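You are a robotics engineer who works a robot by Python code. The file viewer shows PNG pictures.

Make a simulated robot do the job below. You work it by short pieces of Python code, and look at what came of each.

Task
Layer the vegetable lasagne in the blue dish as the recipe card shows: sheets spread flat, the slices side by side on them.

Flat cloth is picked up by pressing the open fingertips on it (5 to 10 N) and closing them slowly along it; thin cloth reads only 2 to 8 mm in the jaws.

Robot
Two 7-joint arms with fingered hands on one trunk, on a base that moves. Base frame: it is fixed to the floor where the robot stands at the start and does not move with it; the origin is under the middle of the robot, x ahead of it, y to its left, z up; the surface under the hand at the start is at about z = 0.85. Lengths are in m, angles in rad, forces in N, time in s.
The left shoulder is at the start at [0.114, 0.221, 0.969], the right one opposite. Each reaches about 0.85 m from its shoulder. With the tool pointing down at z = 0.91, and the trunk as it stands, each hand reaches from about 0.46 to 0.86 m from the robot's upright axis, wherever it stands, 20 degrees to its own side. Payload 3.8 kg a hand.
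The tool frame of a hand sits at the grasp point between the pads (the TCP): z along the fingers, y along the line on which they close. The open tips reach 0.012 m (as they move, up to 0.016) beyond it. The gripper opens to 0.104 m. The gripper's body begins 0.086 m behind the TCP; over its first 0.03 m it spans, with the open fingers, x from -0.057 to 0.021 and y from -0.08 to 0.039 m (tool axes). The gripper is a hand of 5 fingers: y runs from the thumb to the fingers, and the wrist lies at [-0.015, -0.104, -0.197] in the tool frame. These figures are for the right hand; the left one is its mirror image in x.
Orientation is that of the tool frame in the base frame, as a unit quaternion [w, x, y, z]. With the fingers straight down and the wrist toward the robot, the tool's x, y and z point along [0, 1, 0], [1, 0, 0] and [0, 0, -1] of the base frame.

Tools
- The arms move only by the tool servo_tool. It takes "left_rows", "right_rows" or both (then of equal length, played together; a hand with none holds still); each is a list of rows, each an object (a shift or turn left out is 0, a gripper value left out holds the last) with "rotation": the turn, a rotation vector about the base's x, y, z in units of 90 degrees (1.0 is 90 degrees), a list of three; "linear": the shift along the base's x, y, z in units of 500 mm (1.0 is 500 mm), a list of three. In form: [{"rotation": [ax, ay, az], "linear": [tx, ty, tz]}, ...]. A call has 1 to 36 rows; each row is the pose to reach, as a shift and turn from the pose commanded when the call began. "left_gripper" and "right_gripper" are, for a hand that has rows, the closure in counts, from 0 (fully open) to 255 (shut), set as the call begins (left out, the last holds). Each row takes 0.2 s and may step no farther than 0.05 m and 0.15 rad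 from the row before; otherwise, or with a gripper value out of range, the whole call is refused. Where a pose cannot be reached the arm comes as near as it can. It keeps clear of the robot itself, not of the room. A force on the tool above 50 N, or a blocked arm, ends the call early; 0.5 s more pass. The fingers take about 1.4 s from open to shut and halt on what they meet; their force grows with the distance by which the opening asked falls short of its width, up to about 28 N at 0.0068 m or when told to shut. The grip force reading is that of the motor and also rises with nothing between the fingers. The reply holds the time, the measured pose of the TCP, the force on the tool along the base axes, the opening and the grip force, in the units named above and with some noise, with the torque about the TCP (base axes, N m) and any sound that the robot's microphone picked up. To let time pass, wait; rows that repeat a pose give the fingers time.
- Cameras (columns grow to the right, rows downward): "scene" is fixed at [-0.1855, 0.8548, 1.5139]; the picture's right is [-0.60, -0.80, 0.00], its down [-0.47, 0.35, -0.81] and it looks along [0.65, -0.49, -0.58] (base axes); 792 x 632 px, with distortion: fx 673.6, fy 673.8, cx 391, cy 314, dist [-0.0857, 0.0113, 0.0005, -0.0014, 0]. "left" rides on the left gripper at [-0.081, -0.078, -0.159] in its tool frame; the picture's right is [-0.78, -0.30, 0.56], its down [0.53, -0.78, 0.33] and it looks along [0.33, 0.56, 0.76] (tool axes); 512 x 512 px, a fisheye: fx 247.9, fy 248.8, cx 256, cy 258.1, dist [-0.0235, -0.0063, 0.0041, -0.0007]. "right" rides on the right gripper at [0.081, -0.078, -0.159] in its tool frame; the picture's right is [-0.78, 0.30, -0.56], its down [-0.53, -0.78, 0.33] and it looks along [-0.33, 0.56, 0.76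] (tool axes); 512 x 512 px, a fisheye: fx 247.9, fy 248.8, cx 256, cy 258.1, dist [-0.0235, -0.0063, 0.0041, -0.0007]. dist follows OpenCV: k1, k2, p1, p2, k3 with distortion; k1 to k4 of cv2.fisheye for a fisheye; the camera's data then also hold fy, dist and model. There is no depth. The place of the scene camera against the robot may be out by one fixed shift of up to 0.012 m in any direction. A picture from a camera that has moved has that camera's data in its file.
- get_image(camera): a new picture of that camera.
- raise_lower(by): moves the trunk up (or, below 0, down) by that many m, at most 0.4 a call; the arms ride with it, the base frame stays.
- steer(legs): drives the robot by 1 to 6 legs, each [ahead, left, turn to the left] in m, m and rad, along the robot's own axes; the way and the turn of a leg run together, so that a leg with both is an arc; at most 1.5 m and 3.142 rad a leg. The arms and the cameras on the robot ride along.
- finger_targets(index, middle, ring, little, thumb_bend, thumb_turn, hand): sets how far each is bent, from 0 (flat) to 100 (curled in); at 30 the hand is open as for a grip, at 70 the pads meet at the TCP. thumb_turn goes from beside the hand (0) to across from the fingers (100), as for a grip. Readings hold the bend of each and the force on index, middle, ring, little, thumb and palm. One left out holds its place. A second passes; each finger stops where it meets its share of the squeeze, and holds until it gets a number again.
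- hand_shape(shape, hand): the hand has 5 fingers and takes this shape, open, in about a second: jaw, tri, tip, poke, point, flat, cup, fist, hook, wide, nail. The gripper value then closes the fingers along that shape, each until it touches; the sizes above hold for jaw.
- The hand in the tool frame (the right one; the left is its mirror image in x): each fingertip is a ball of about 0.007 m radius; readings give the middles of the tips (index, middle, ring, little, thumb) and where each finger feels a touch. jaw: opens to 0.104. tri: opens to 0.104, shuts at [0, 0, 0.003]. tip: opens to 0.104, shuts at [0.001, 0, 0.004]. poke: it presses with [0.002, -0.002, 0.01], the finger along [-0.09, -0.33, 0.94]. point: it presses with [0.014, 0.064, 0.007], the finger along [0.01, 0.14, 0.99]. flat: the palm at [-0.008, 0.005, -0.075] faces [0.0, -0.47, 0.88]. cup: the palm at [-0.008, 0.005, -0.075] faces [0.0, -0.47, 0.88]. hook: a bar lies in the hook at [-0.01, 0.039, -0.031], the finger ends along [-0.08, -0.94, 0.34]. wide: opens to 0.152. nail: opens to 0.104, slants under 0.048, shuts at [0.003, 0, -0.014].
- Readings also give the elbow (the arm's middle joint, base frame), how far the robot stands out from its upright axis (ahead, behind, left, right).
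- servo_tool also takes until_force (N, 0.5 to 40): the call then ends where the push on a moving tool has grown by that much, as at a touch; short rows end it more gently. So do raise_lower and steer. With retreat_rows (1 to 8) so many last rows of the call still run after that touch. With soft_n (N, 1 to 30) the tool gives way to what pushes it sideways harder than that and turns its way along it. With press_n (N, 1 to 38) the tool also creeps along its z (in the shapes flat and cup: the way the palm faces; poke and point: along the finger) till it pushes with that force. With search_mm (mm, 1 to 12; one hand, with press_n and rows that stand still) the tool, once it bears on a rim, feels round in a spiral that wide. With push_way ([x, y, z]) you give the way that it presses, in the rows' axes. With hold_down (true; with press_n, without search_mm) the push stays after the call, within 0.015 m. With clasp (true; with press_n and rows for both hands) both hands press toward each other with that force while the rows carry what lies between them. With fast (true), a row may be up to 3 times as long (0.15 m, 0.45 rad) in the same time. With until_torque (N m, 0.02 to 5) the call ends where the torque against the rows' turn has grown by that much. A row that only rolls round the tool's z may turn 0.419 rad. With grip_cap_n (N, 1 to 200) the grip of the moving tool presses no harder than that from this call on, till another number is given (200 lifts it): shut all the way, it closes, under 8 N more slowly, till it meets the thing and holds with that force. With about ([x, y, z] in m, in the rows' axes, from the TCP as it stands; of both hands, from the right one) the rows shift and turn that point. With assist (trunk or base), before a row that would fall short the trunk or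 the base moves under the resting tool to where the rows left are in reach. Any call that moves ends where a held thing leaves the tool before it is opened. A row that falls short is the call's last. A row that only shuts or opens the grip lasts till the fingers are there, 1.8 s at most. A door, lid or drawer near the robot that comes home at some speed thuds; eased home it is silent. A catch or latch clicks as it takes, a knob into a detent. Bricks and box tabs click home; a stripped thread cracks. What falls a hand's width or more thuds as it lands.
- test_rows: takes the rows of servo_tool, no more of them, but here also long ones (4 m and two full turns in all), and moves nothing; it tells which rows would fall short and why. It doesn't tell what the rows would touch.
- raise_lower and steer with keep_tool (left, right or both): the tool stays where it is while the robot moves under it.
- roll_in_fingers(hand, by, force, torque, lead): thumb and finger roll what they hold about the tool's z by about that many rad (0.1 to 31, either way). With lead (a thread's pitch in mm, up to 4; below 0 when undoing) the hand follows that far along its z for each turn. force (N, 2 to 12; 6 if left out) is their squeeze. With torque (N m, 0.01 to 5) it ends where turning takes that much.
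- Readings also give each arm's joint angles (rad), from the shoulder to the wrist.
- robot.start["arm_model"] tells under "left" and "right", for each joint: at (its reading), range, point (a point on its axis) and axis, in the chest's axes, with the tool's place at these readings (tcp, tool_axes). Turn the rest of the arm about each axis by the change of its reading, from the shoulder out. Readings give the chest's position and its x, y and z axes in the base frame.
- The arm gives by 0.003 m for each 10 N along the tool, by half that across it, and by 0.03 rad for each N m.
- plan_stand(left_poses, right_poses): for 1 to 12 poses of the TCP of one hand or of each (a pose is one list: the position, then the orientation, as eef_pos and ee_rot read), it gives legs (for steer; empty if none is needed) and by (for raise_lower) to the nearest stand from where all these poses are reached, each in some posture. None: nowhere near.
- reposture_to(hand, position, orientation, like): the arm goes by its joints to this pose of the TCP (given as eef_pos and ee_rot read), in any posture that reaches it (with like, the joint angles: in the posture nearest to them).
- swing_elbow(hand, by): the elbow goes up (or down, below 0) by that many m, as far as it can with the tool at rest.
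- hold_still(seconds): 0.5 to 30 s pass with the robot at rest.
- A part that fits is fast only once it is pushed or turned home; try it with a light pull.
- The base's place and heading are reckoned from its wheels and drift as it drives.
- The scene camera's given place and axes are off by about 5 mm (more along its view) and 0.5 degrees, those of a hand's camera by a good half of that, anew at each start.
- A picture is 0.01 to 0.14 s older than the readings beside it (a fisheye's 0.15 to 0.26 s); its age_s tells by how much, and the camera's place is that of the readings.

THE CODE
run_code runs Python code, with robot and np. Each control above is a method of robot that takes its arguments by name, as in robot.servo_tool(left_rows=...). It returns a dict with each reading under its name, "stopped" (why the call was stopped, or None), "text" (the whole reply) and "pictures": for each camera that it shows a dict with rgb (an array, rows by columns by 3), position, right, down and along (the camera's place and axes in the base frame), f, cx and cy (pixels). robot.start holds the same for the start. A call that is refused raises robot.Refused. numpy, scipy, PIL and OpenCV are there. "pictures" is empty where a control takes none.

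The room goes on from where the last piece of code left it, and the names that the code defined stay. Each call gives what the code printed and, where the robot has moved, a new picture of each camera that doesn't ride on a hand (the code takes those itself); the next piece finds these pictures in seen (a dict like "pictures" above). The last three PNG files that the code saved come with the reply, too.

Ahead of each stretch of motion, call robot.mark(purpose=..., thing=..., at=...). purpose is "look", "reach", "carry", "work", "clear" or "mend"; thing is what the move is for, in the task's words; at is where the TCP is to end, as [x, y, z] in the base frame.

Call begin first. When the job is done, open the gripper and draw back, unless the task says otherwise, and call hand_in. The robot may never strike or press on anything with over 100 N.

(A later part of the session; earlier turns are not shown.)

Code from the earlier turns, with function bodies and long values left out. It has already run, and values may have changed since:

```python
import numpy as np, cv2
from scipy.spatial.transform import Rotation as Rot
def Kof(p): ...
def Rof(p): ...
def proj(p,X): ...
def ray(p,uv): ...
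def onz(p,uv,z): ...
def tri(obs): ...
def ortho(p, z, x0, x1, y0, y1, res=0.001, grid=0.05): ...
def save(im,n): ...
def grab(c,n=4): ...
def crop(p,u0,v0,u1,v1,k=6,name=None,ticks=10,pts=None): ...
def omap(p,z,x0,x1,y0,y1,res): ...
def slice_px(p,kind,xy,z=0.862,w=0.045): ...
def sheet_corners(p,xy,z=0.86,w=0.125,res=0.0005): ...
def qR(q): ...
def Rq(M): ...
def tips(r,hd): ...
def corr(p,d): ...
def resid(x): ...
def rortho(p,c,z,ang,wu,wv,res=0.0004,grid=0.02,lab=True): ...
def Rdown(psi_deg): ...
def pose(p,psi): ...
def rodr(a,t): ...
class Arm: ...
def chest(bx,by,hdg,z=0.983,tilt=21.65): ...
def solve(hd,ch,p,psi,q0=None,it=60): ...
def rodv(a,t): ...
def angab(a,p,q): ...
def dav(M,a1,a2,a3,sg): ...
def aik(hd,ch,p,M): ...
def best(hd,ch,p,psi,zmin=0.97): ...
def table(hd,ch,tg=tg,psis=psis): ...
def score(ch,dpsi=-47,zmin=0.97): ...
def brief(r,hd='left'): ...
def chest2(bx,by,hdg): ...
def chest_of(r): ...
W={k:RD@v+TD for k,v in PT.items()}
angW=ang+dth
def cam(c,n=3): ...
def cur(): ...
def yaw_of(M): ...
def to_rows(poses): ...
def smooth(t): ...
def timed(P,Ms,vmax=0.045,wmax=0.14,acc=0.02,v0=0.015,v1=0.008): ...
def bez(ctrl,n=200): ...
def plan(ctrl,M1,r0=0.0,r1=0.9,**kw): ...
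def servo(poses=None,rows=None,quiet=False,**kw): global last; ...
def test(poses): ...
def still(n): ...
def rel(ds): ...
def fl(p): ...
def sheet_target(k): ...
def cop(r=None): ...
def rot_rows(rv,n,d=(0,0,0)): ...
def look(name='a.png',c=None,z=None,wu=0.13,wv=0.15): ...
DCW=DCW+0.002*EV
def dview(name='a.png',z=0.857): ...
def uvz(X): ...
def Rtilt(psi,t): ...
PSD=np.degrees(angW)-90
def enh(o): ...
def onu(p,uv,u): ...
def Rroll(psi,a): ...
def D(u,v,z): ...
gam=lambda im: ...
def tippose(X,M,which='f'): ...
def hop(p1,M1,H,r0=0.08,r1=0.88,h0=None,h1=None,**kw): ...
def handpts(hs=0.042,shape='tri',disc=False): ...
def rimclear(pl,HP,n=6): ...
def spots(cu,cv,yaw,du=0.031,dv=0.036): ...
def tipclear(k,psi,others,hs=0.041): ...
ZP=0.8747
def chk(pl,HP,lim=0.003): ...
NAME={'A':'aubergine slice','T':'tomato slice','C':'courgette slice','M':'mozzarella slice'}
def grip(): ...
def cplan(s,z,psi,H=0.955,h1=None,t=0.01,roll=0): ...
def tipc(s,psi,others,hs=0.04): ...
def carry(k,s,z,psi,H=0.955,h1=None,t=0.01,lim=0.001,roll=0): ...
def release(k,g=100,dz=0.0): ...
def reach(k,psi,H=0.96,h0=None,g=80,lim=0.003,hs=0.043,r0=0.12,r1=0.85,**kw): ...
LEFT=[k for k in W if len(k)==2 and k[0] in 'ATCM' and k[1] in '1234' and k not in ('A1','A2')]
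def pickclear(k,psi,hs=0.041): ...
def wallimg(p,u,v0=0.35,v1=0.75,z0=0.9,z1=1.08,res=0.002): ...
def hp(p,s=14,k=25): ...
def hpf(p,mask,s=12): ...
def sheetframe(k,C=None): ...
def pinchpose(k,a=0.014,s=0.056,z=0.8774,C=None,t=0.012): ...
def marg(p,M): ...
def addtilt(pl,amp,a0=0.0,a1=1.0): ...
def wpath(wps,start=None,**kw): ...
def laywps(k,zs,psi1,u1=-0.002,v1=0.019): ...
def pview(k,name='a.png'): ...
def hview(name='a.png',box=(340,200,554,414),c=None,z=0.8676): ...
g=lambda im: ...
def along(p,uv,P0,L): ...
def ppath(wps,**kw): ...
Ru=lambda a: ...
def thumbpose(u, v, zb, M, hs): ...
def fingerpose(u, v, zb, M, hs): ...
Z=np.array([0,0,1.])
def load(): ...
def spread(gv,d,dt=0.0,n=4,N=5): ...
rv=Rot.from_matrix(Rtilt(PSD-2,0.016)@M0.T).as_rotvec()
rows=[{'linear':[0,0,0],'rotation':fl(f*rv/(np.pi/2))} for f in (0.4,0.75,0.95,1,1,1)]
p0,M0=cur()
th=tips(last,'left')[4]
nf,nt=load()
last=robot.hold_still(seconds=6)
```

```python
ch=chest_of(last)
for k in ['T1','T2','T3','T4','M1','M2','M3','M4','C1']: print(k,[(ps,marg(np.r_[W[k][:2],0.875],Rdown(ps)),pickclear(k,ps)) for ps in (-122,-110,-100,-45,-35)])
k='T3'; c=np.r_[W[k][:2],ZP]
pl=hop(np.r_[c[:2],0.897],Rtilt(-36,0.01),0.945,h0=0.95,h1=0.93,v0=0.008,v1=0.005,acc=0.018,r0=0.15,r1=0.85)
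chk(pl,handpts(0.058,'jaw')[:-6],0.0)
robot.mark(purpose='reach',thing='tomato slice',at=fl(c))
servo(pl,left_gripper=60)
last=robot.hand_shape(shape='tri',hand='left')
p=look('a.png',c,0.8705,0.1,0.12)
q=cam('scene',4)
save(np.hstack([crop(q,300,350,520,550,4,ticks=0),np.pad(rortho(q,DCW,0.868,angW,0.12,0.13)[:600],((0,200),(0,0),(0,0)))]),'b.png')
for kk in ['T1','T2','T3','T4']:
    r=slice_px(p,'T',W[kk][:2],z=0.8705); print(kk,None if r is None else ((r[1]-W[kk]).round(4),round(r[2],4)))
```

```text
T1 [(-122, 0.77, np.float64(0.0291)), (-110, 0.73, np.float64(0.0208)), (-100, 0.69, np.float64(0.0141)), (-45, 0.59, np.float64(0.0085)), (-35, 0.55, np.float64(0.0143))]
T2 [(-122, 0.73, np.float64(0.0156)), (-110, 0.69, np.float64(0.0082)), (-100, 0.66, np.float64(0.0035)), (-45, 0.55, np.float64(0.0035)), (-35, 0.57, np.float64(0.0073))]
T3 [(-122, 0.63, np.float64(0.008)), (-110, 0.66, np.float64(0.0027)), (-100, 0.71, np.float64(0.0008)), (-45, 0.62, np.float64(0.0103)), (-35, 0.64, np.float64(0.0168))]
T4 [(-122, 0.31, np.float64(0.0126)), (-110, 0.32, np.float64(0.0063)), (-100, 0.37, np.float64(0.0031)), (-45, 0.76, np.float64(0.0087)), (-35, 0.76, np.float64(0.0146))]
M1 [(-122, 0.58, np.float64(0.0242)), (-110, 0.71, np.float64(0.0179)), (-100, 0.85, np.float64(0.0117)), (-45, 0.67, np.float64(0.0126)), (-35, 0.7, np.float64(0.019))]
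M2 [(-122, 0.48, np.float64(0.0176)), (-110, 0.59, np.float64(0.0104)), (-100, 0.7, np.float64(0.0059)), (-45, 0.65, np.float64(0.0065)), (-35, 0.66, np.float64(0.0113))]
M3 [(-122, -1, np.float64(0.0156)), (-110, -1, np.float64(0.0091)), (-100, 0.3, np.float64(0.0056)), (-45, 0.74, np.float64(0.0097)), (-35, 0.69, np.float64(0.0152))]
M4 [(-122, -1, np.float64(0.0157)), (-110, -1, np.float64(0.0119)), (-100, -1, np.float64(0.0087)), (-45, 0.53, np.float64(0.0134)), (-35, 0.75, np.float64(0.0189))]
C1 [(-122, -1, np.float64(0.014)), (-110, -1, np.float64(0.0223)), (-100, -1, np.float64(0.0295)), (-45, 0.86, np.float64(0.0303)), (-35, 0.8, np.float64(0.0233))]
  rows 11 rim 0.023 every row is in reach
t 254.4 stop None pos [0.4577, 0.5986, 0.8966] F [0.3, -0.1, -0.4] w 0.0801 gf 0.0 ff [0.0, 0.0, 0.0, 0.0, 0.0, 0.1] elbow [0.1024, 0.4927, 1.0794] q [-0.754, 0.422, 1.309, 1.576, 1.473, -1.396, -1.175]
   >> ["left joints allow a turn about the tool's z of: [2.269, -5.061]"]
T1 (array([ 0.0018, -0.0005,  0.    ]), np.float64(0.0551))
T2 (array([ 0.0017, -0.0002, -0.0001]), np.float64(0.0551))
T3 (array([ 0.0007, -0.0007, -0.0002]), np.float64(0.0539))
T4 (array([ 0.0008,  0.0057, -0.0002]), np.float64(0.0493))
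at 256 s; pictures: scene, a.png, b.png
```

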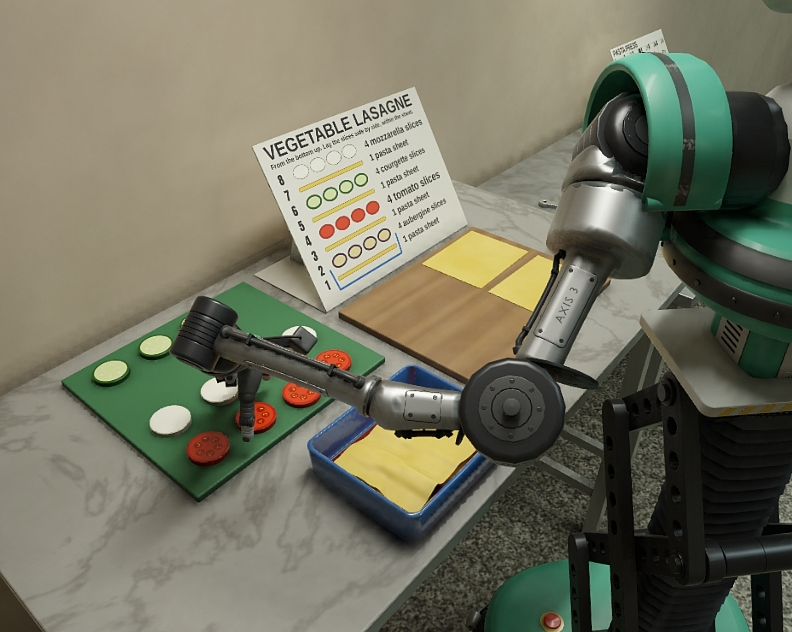

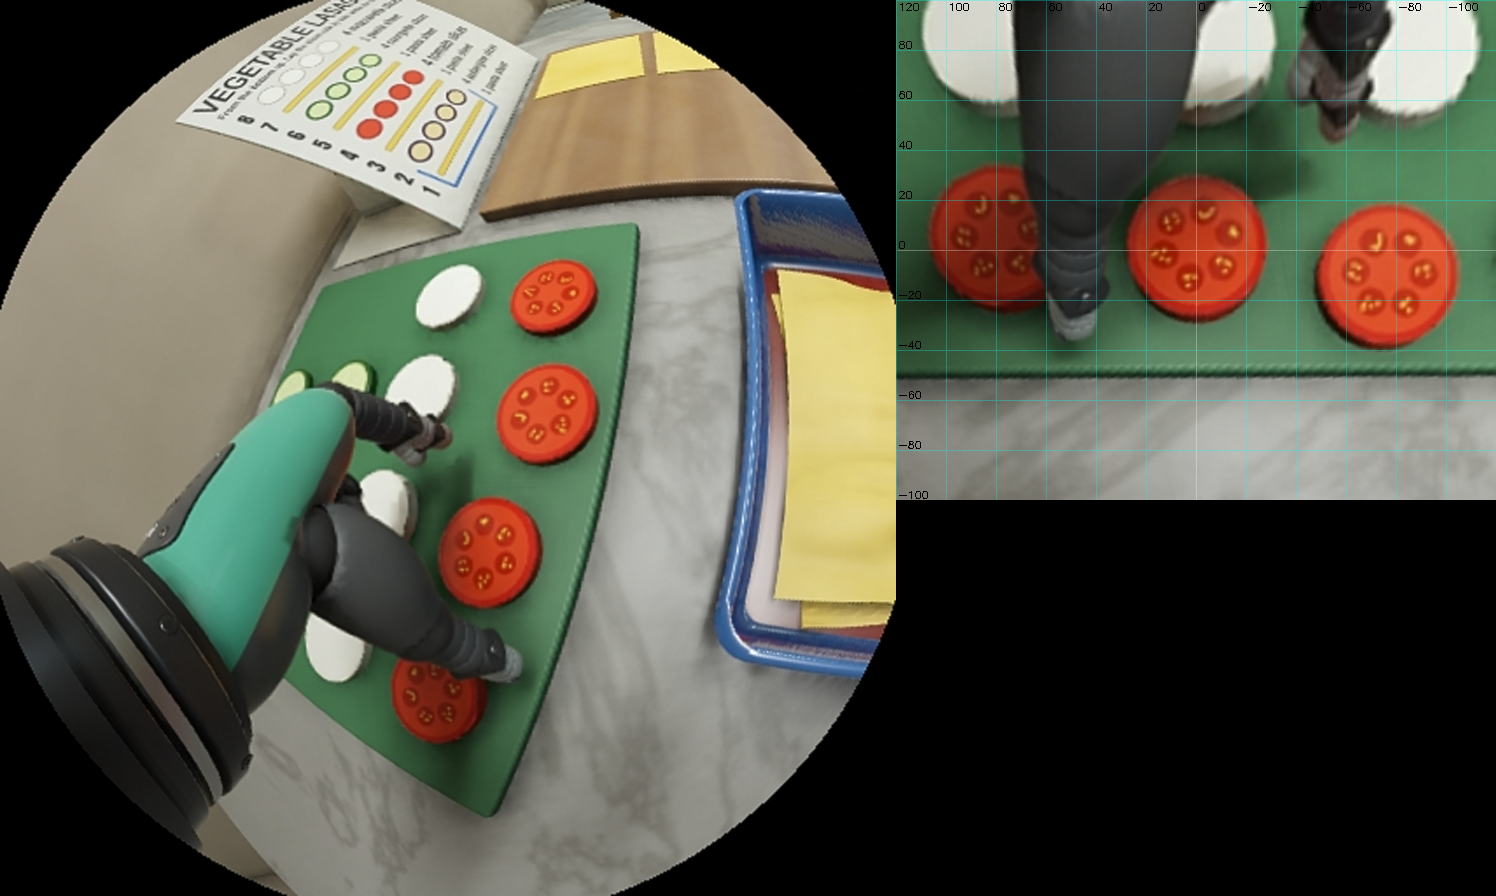

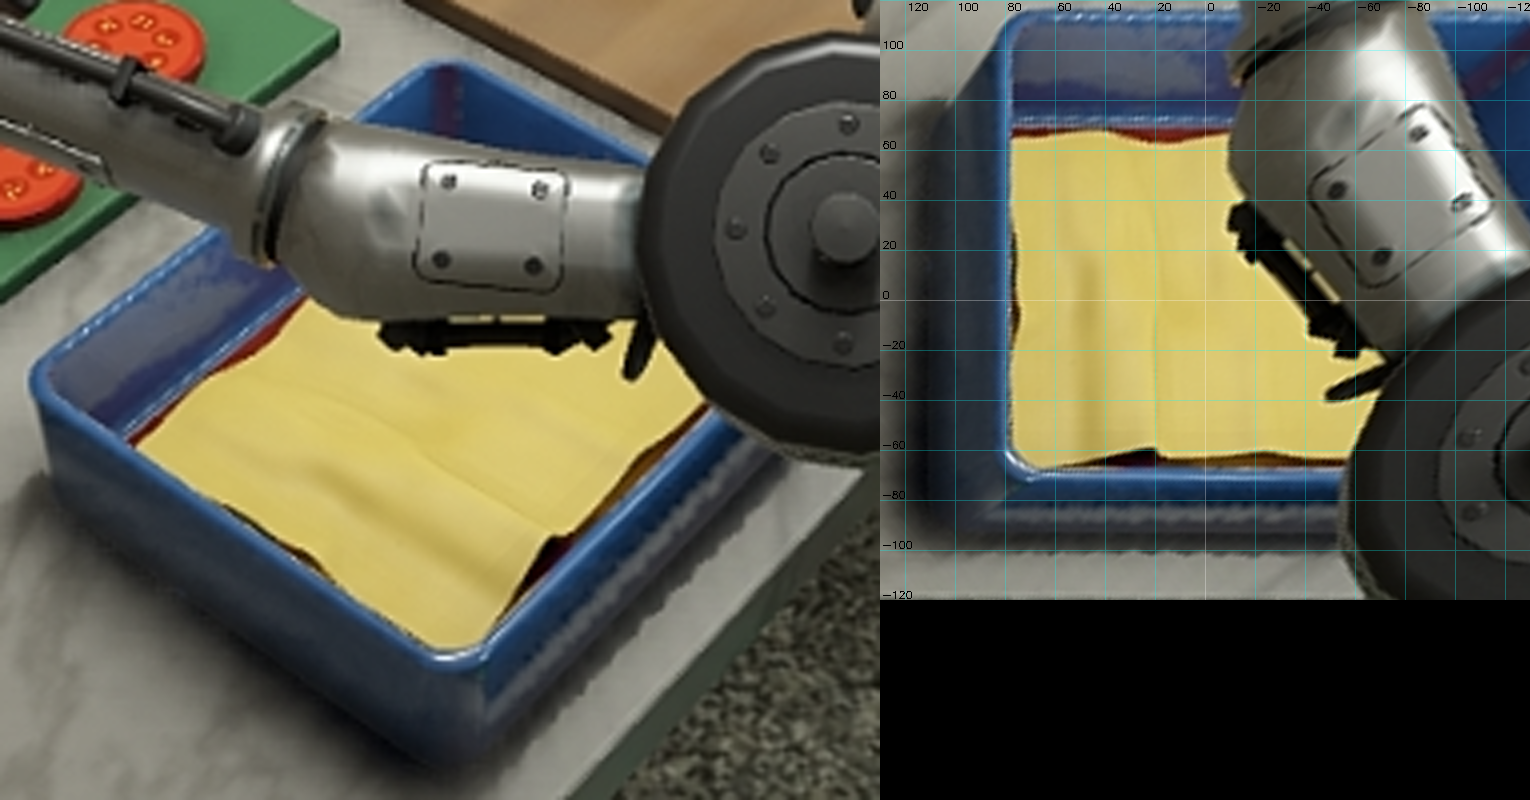

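```python
SP={'n+':np.array([-0.0275,0.035]),'f+':np.array([0.0335,0.039]),'n-':np.array([-0.0275,-0.037]),'f-':np.array([0.034,-0.035])}
def descend(k,psi,g=82):
    c=np.r_[W[k][:2]+np.array([0.0007,-0.0006]),ZP]
    servo(plan([np.r_[c[:2],0.887],c],Rtilt(psi,0.01),vmax=0.009,v0=0.005,v1=0.003),left_gripper=g,quiet=True)
def grip():
    z=last['left_eef_pos'][2]; dz=ZP-z
    if last['left_wrist_force'][2]>1.8: dz=max(dz,0.0008)
    servo(rows=rel([(0,0,dz)]*4),left_gripper=255,grip_cap_n=5)
descend('T3',-36); grip(); LEFT.remove('T3')
carry('T3',SP['n+'],0.8822,-42,H=0.95,h1=0.945)
p,q,im=dview('a.png',0.876)
```

```text
>> ["left joints allow a turn about the tool's z of: [2.094, -5.061]"]
t 261.4 stop None pos [0.4552, 0.5963, 0.8749] F [0.7, -0.8, 0.2] w 0.0449 gf 5.0 ff [2.5, 1.7, 0.1, 0.0, 3.9, 0.0] elbow [0.1059, 0.4869, 1.0737] q [-0.735, 0.408, 1.274, 1.546, 1.459, -1.372, -1.208]
   >> ["left joints allow a turn about the tool's z of: [2.094, -5.061]"]
  rows 11 rim 0.022 every row is in reach
t 264.3 stop None pos [0.243, 0.493, 0.8826] F [0.7, 0.1, 0.8] w 0.0402 gf 5.1 ff [1.8, 1.8, 0.1, 0.0, 3.6, 0.0] elbow [-0.0752, 0.3712, 1.1528] q [-1.157, -0.265, 1.21, 2.119, 1.686, -1.297, -1.491]
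   >> ["left joints allow a turn about the tool's z of: [2.094, -0.175]"]
   F tool [ 0.5  0.5 -0.8] T tool [-0.03 -0.    0.  ]  tilt [-0.005  0.015] tips [[-0.0096, 0.0225, 0.0041], [0.0081, 0.0245, 0.0043], [0.0246, -0.0054, -0.0633], [0.0377, -0.0062, -0.0689], [0.0006, -0.0333, 0.0033]] tipz [0.8719 0.8716 0.9387 0.9442 0.8718]
at 264 s; pictures: scene, a.png
```

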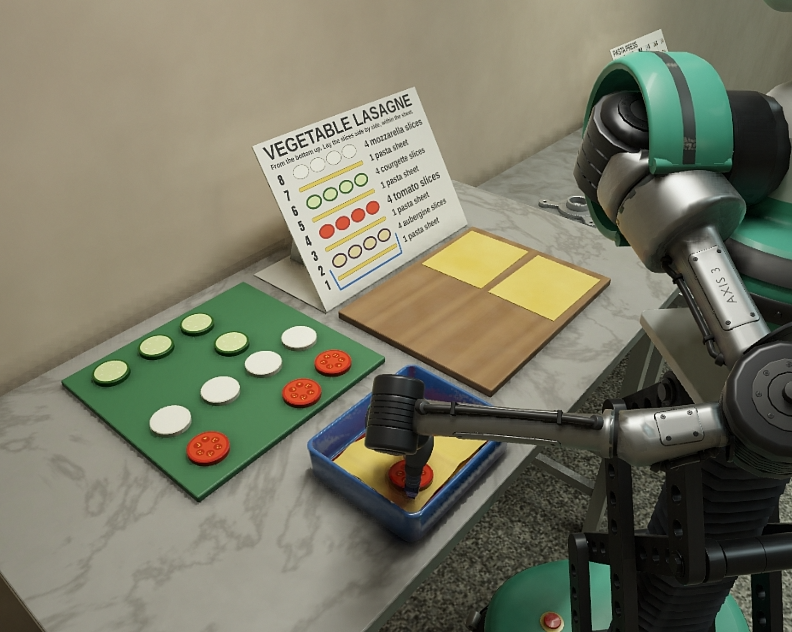

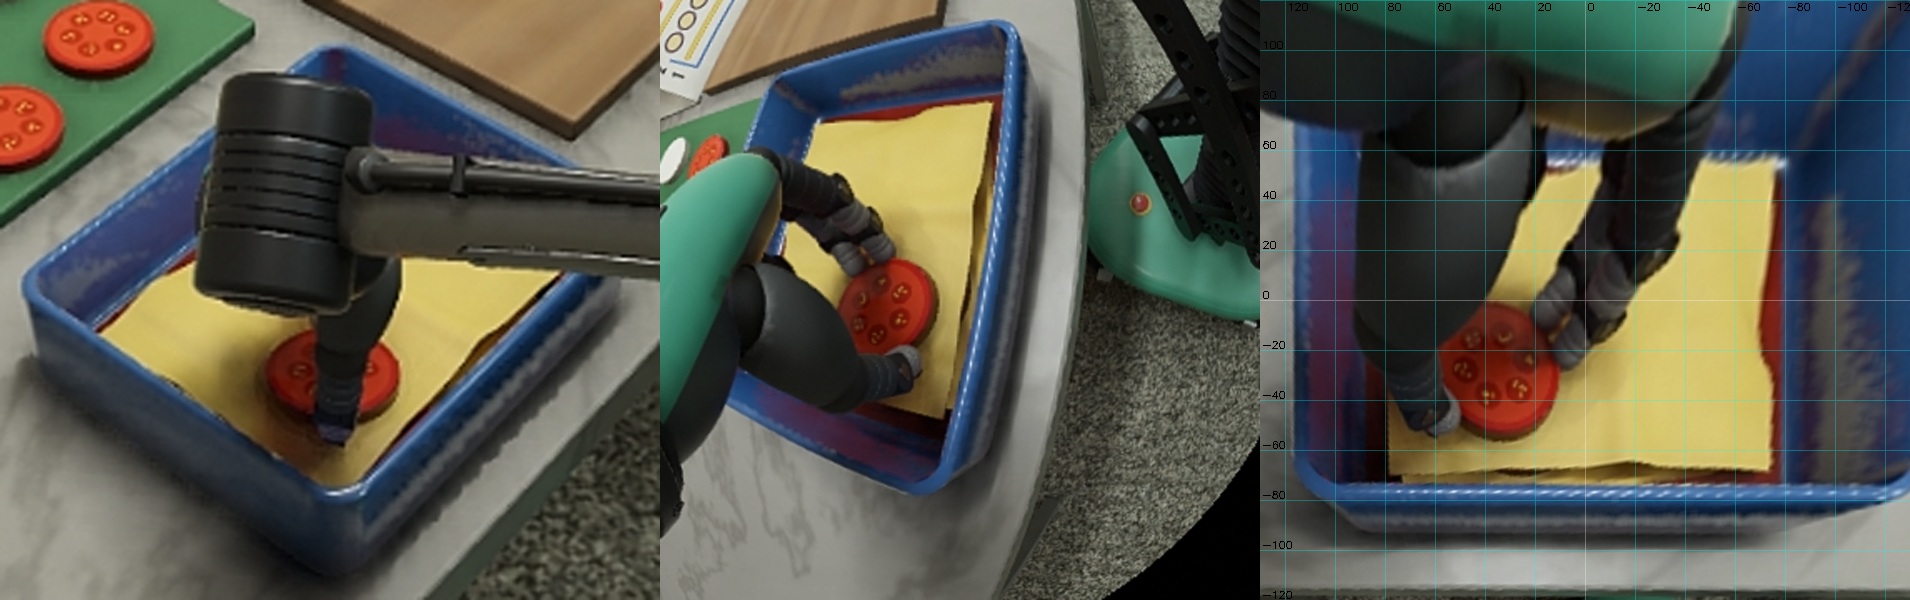

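```python
release('T3',g=92)
ZP=0.8738
c=reach('T4',-36,H=0.95,h0=0.95,g=84,hs=0.041)
p=look('a.png',c,0.8705,0.1,0.12); print(slice_px(p,'T',c[:2],z=0.8705)[1]-np.array(last['left_eef_pos'])); cop()
q=cam('scene',4)
save(np.hstack([crop(q,300,350,520,550,3,ticks=0),rortho(q,DCW,0.876,angW,0.12,0.13)[:600]]),'b.png')
```

```text
t 266.3 stop None pos [0.2433, 0.4931, 0.8829] F [-0.1, -0.2, 0.9] w 0.0671 gf 0.1 ff [0.1, 0.0, 0.0, 0.0, 0.1, 0.0] elbow [-0.0752, 0.3712, 1.1528] q [-1.157, -0.267, 1.211, 2.121, 1.686, -1.297, -1.491]
   >> ["left joints allow a turn about the tool's z of: [2.094, -0.175]"]
   F tool [-0.2  0.1 -0.9] T tool [-0.01 -0.02  0.02] cop y 0.006 x -0.024 tilt [-0.007  0.015] tips [[-0.0085, 0.0404, 0.0043], [0.0079, 0.0409, 0.0048], [0.0247, -0.0063, -0.0567], [0.0361, -0.008, -0.0619], [-0.0005, -0.0423, 0.0029]] tipz [0.8722 0.8716 0.9323 0.9374 0.8724]
  rows 11 rim 0.019 every row is in reach
t 269.0 stop None pos [0.4449, 0.6743, 0.8733] F [0.1, 0.7, 1.6] w 0.0698 gf 0.0 ff [0.0, 1.6, 0.0, 0.1, 0.6, 0.0] elbow [0.1455, 0.5081, 1.0925] q [-0.716, 0.564, 1.367, 1.182, 1.496, -1.445, -1.429]
   >> ["left joints allow a turn about the tool's z of: [1.571, -4.712]"]
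[-0.00503488 -0.00116948 -0.0028    ]
   F tool [ 0.6 -0.3 -1.6] T tool [-0.03  0.03  0.02] cop y 0.017 x 0.020 tilt [0.006 0.01 ] tips [[-0.0094, 0.0425, 0.0042], [0.0079, 0.0422, 0.004], [0.025, -0.007, -0.0563], [0.0361, -0.008, -0.0619], [0.0012, -0.042, 0.0035]] tipz [0.8625 0.8628 0.9227 0.9283 0.8624]
at 269 s; pictures: scene, a.png, b.png
```

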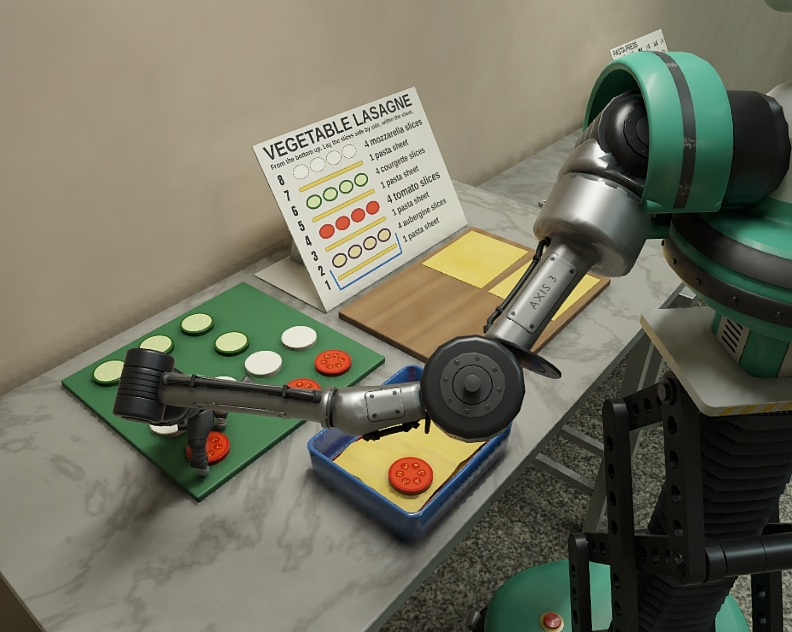

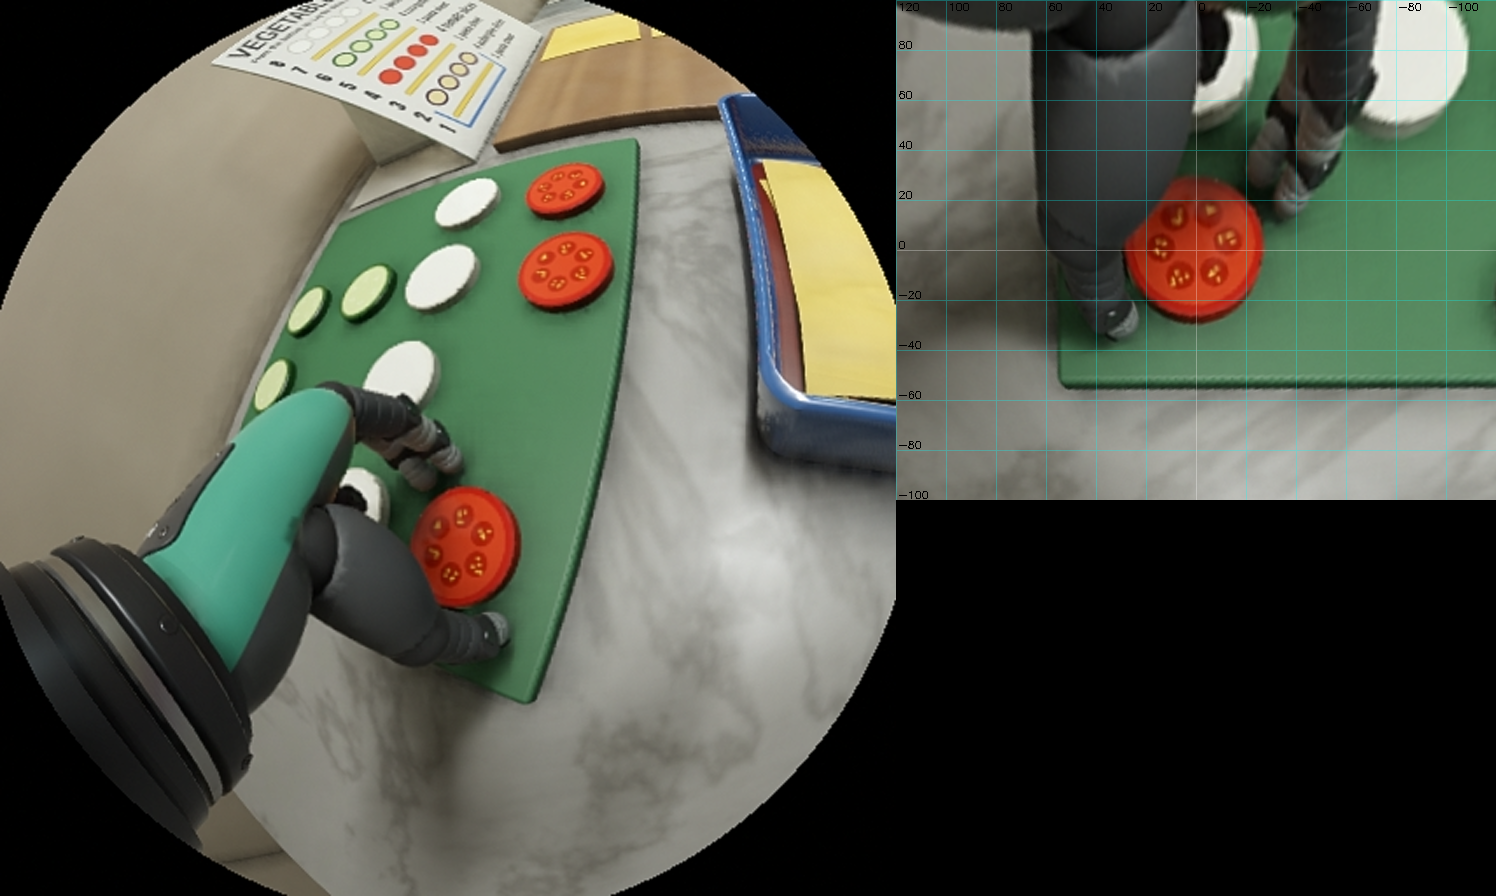

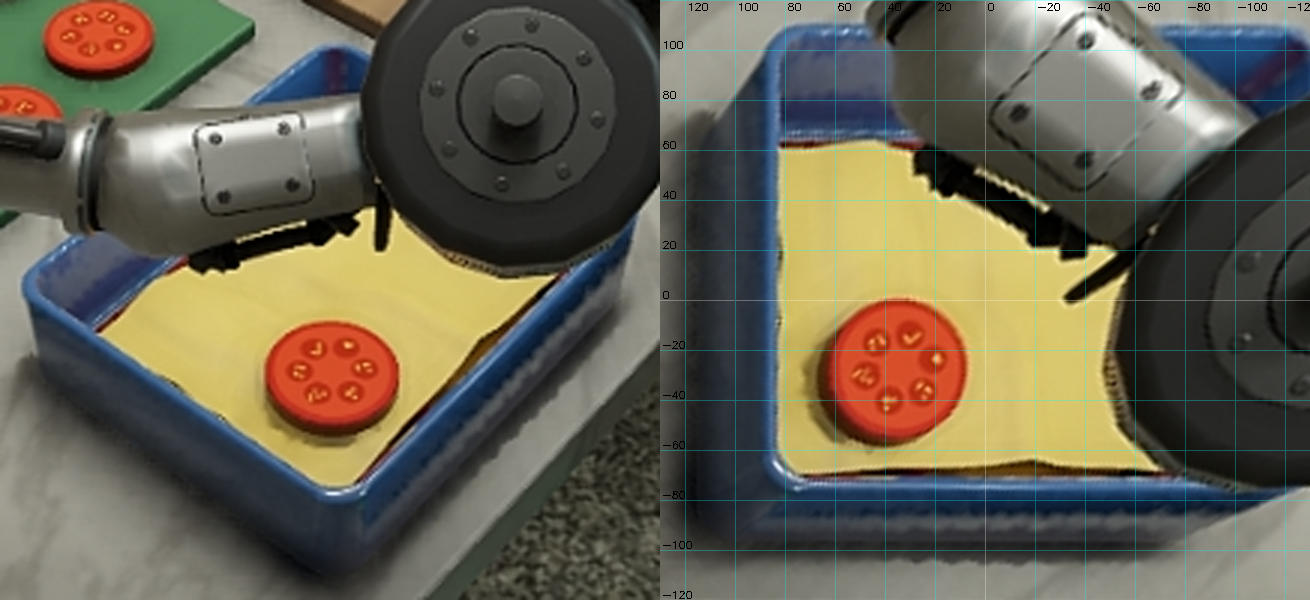

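```python
def grip(cap=4):
    z=last['left_eef_pos'][2]; dz=ZP-z
    if last['left_wrist_force'][2]>1.4 or max(last['left_finger forces'])>0.5: dz=0.0004
    servo(rows=rel([(0,0,dz)]*4),left_gripper=255,grip_cap_n=cap)
def carry(k,s,z,psi,H=0.955,h1=None,t=0.01,lim=0.001,roll=0):
    assert 0.04<last['left_grip_width']<0.056 and last['left_grasp_force']>2.0
    pl,c=cplan(s,z,psi,H=H,h1=h1,t=t,roll=roll)
    chk(pl,handpts(0.032,disc=True),lim)
    robot.mark(purpose='carry',thing=NAME[k[0]],at=fl(c))
    servo(pl); cop()
grip(); LEFT.remove('T4')
carry('T4',SP['f+'],0.882,-42,H=0.95,h1=0.945)
p,q,im=dview('a.png',0.876)
```

```text
t 270.3 stop None pos [0.4448, 0.674, 0.8737] F [-0.1, -0.3, 1.5] w 0.0489 gf 4.2 ff [1.9, 0.0, 0.0, 0.0, 1.1, 0.0] elbow [0.1406, 0.5103, 1.0939] q [-0.717, 0.564, 1.367, 1.185, 1.494, -1.445, -1.426]
   >> ["left joints allow a turn about the tool's z of: [1.745, -4.712]"]
  rows 10 rim 0.005 every row is in reach
t 272.9 stop None pos [0.3012, 0.5116, 0.8832] F [-0.9, 0.9, -0.2] w 0.0432 gf 4.1 ff [1.7, 1.8, 0.0, 0.0, 3.8, 0.0] elbow [-0.0371, 0.4098, 1.1199] q [-1.054, -0.089, 1.246, 2.047, 1.618, -1.318, -1.36]
   >> ["left joints allow a turn about the tool's z of: [2.443, -0.524]"]
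   F tool [ 0.1 -1.3  0.2] T tool [-0.02 -0.01  0.01]  tilt [-0.001  0.006] tips [[-0.0092, 0.0253, 0.0048], [0.0084, 0.0275, 0.0032], [0.0252, -0.0059, -0.0624], [0.0358, -0.0066, -0.0676], [0.0016, -0.0312, 0.0033]] tipz [0.8716 0.8732 0.9385 0.9437 0.8727]
at 273 s; pictures: scene, a.png
```

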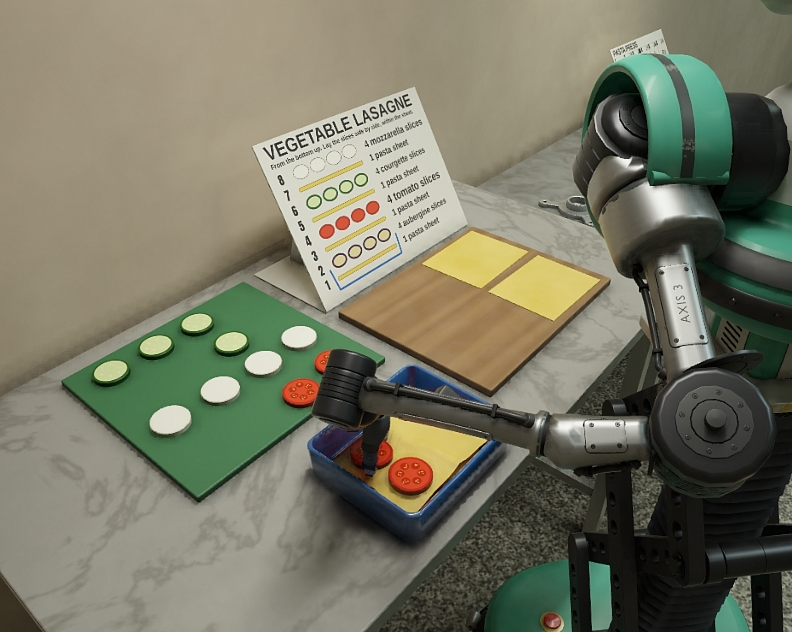

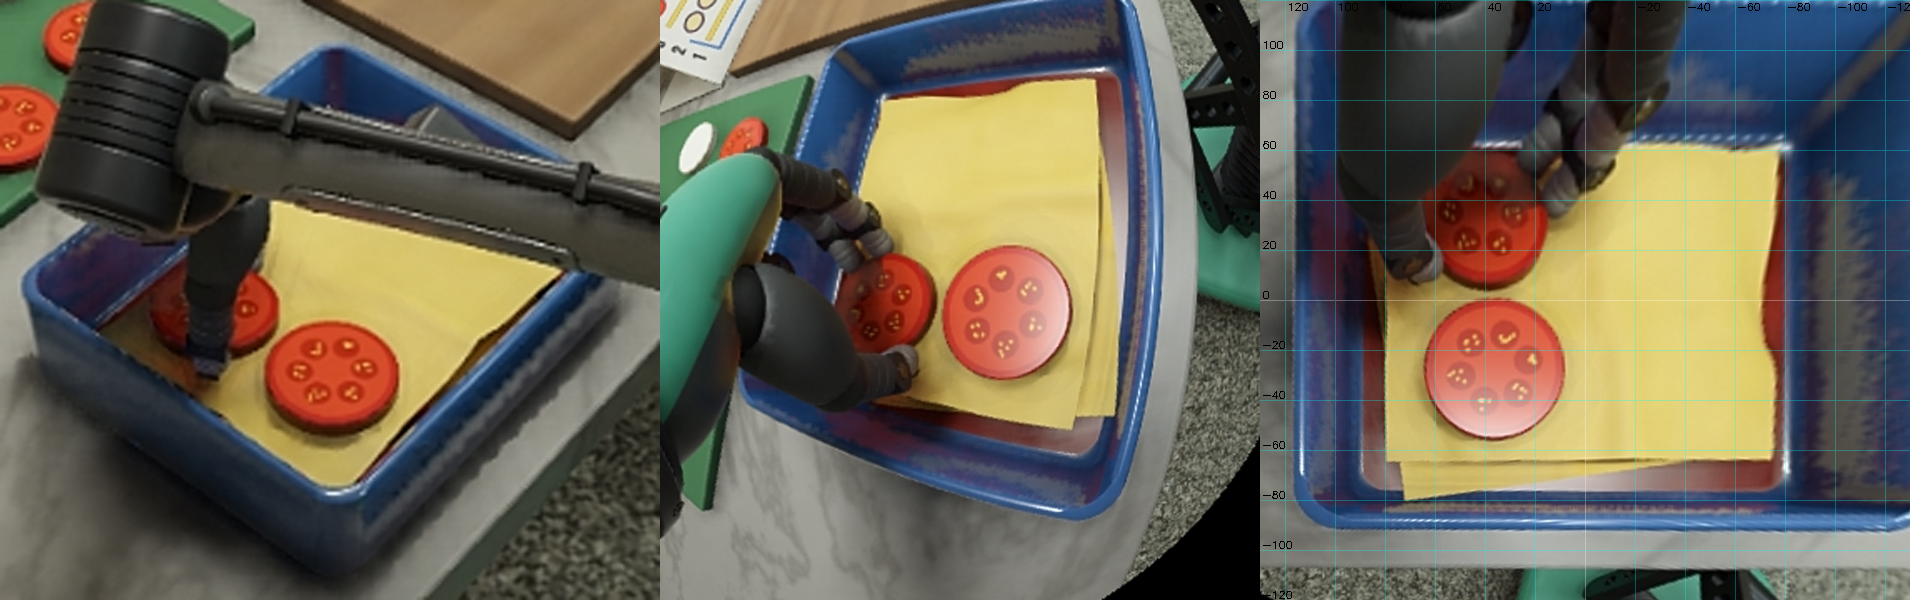

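```python
release('T4',g=96,dz=-0.0015)
c=reach('T2',-38,H=0.95,h0=0.95,g=86,hs=0.041)
grip(); LEFT.remove('T2')
for psi in (-44,-48,-52):
    pl,c=cplan(SP['n-'],0.882,psi,H=0.942,h1=0.935)
    print(psi,rimclear(pl,handpts(0.032,disc=True)).min(),round(tipc(SP['n-'],psi,[SP['n+']],0.039),4),len(pl),robot.test_rows(left_rows=to_rows(pl))['text'].split('\n')[0][:150])
```

```text
t 273.8 stop None pos [0.3, 0.5118, 0.8799] F [0.4, -0.5, -0.6] w 0.0561 gf 0.2 ff [0.0, 0.0, 0.0, 0.0, 0.0, 0.0] elbow [-0.0401, 0.4143, 1.1264] q [-1.077, -0.08, 1.23, 2.046, 1.635, -1.292, -1.363]
   >> ["left joints allow a turn about the tool's z of: [2.443, -0.524]"]
   F tool [-0.1  0.6  0.6] T tool [0.01 0.01 0.01]  tilt [0.    0.004] tips [[-0.0088, 0.0351, 0.004], [0.009, 0.0364, 0.0039], [0.0262, -0.006, -0.0616], [0.0369, -0.0075, -0.0671], [0.0004, -0.0381, 0.0028]] tipz [0.8691 0.8692 0.9345 0.94   0.8699]
  rows 9 rim 0.007 every row is in reach
t 276.2 stop None pos [0.4632, 0.5199, 0.8739] F [-0.9, 0.1, 1.2] w 0.0678 gf 0.0 ff [0.1, 0.0, 0.1, 0.1, 0.5, 0.0] elbow [0.0882, 0.4622, 1.0611] q [-0.714, 0.305, 1.176, 1.791, 1.372, -1.326, -1.073]
   >> ["left joints allow a turn about the tool's z of: [2.443, -5.236]"]
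t 278.0 stop None pos [0.4633, 0.5202, 0.874] F [1.1, 1.0, 0.7] w 0.0468 gf 4.0 ff [1.6, 1.5, 0.1, 0.0, 4.1, 0.0] elbow [0.0882, 0.4622, 1.0611] q [-0.714, 0.307, 1.176, 1.792, 1.37, -1.326, -1.073]
   >> ["left joints allow a turn about the tool's z of: [2.443, -5.236]"]
-44 0.008 0.0108 10 every row is in reach
-48 0.007 0.0085 10 every row is in reach
-52 0.005 0.0065 10 every row is in reach
at 278 s; pictures: scene
```

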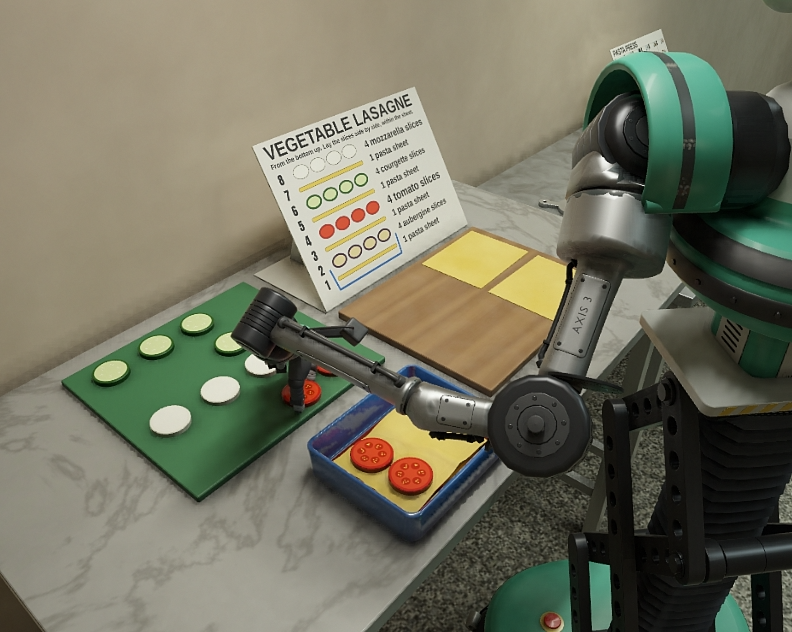

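```python
carry('T2',SP['n-'],0.8818,-50,H=0.944,h1=0.937)
p,q,im=dview('a.png',0.876)
```

```text
rows 10 rim 0.006 every row is in reach
t 280.5 stop None pos [0.2611, 0.4239, 0.8807] F [0.3, -0.4, 1.0] w 0.0408 gf 3.9 ff [1.9, 2.1, 0.0, 0.0, 3.3, 0.1] elbow [-0.0777, 0.3607, 1.1467] q [-1.161, -0.3, 1.087, 2.302, 1.566, -1.283, -1.454]
   >> ["left joints allow a turn about the tool's z of: [2.443, 0.0]"]
   F tool [-0.   0.5 -1. ] T tool [0.   0.04 0.  ] cop y -0.004 x 0.043 tilt [-0.004  0.011] tips [[-0.0096, 0.0261, 0.0044], [0.0095, 0.0258, 0.0035], [0.0253, -0.0056, -0.0617], [0.0374, -0.0057, -0.0675], [0.0001, -0.0307, 0.0028]] tipz [0.8696 0.8705 0.9352 0.941  0.8706]
at 281 s; pictures: scene, a.png
```

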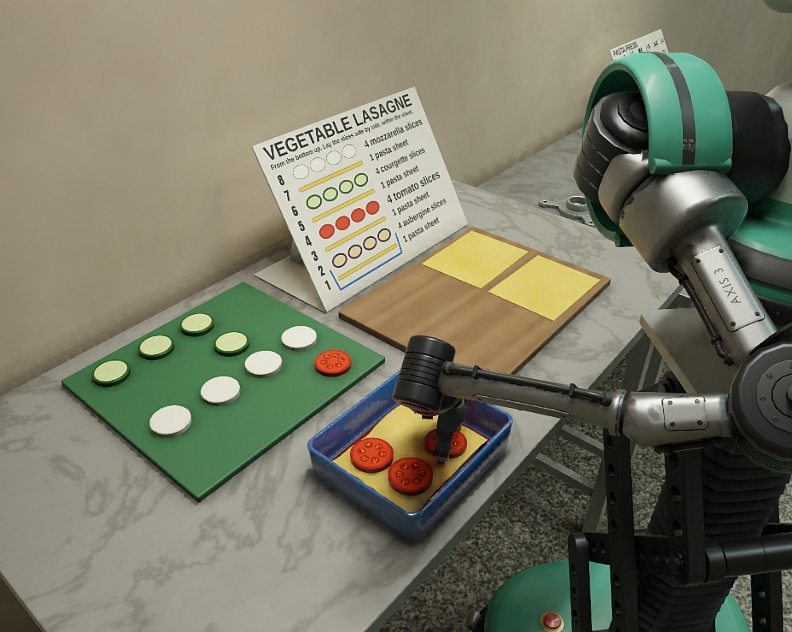

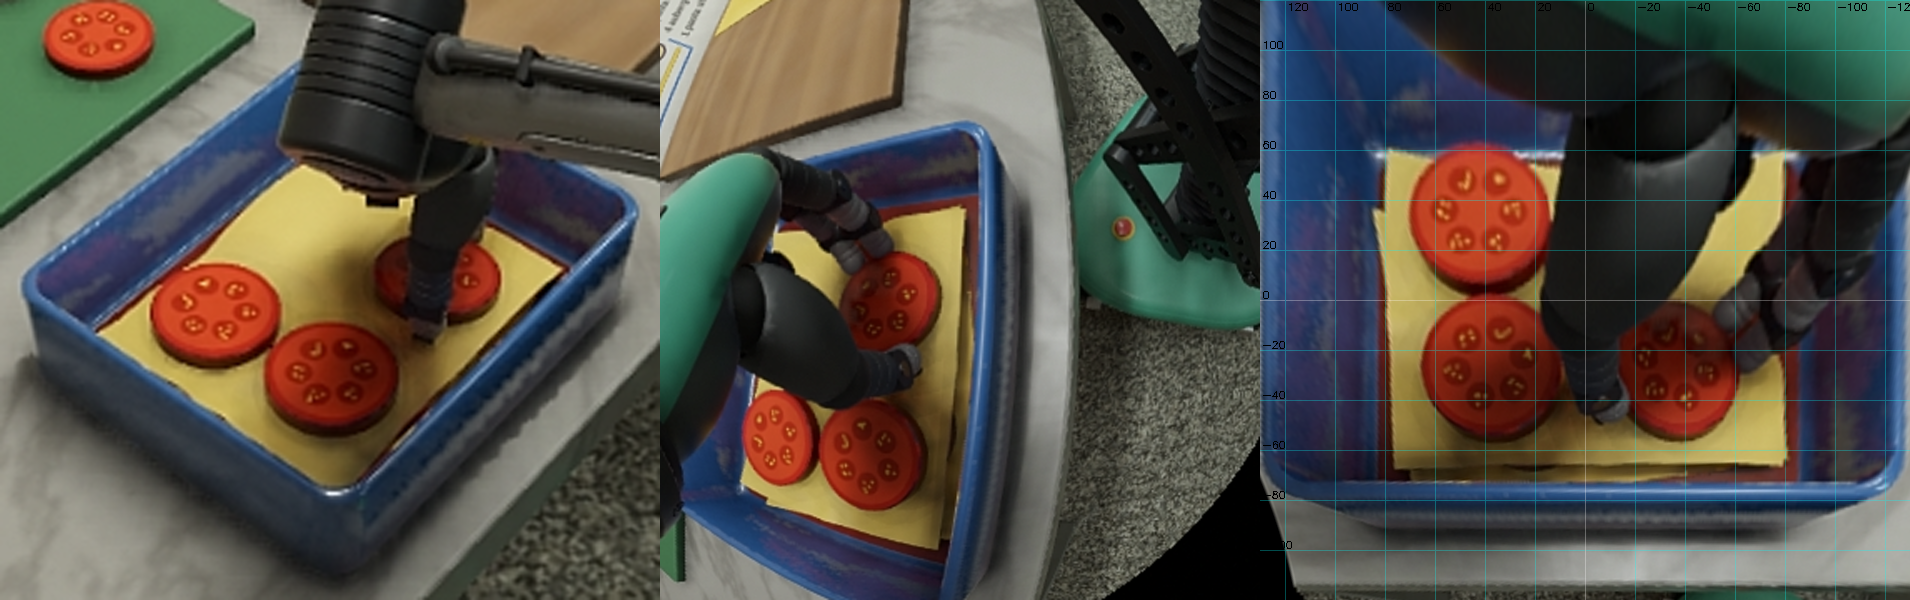

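```python
release('T2',g=98)
ZP=0.8735
c=reach('T1',-40,H=0.948,h0=0.945,g=86,hs=0.041)
grip(); LEFT.remove('T1')
carry('T1',SP['f-'],0.8818,-44,H=0.95,h1=0.945)
p,q,im=dview('a.png',0.876)
```

```text
t 282.5 stop None pos [0.2611, 0.424, 0.8804] F [0.2, -0.5, 0.3] w 0.0651 gf 0.0 ff [0.1, 0.1, 0.0, 0.1, 0.1, 0.1] elbow [-0.0801, 0.3607, 1.147] q [-1.161, -0.302, 1.087, 2.302, 1.566, -1.285, -1.454]
   >> ["left joints allow a turn about the tool's z of: [2.443, 0.0]"]
   F tool [-0.2  0.5 -0.3] T tool [-0.02 -0.01 -0.  ]  tilt [-0.004  0.011] tips [[-0.0085, 0.039, 0.0048], [0.0092, 0.0383, 0.004], [0.0248, -0.0061, -0.0556], [0.0366, -0.0077, -0.0623], [-0.0001, -0.0396, 0.003]] tipz [0.8691 0.8698 0.9288 0.9355 0.87  ]
  rows 10 rim 0.006 every row is in reach
t 285.1 stop None pos [0.4905, 0.4487, 0.8745] F [-0.3, 0.1, 0.2] w 0.0685 gf 0.0 ff [0.0, 0.0, 0.0, 0.1, 0.0, 0.0] elbow [0.0946, 0.476, 1.0664] q [-0.754, 0.36, 1.005, 1.937, 1.314, -1.197, -0.874]
   >> ["left joints allow a turn about the tool's z of: [2.793, -5.061]"]
t 286.4 stop None pos [0.4905, 0.4482, 0.8734] F [-0.6, 0.3, 1.1] w 0.0478 gf 3.7 ff [0.8, 1.4, 0.0, 0.1, 4.3, 0.0] elbow [0.0951, 0.472, 1.0661] q [-0.754, 0.361, 1.004, 1.936, 1.312, -1.196, -0.876]
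   >> ["left joints allow a turn about the tool's z of: [2.793, -5.061]"]
  rows 9 rim 0.006 every row is in reach
t 288.8 stop None pos [0.3206, 0.4404, 0.8828] F [0.5, 0.2, 0.0] w 0.042 gf 3.9 ff [1.1, 1.8, 0.0, 0.0, 2.9, 0.0] elbow [-0.0513, 0.4197, 1.1476] q [-1.159, -0.087, 1.061, 2.244, 1.569, -1.129, -1.23]
   >> ["left joints allow a turn about the tool's z of: [2.793, -0.524]"]
   F tool [0.5 0.2 0. ] T tool [0.01 0.01 0.  ]  tilt [-0.002  0.019] tips [[-0.0096, 0.0262, 0.0038], [0.008, 0.0268, 0.004], [0.0252, -0.0052, -0.0618], [0.037, -0.0072, -0.0681], [0.0002, -0.0322, 0.0036]] tipz [0.8725 0.8723 0.9375 0.9437 0.8716]
at 289 s; pictures: scene, a.png
```

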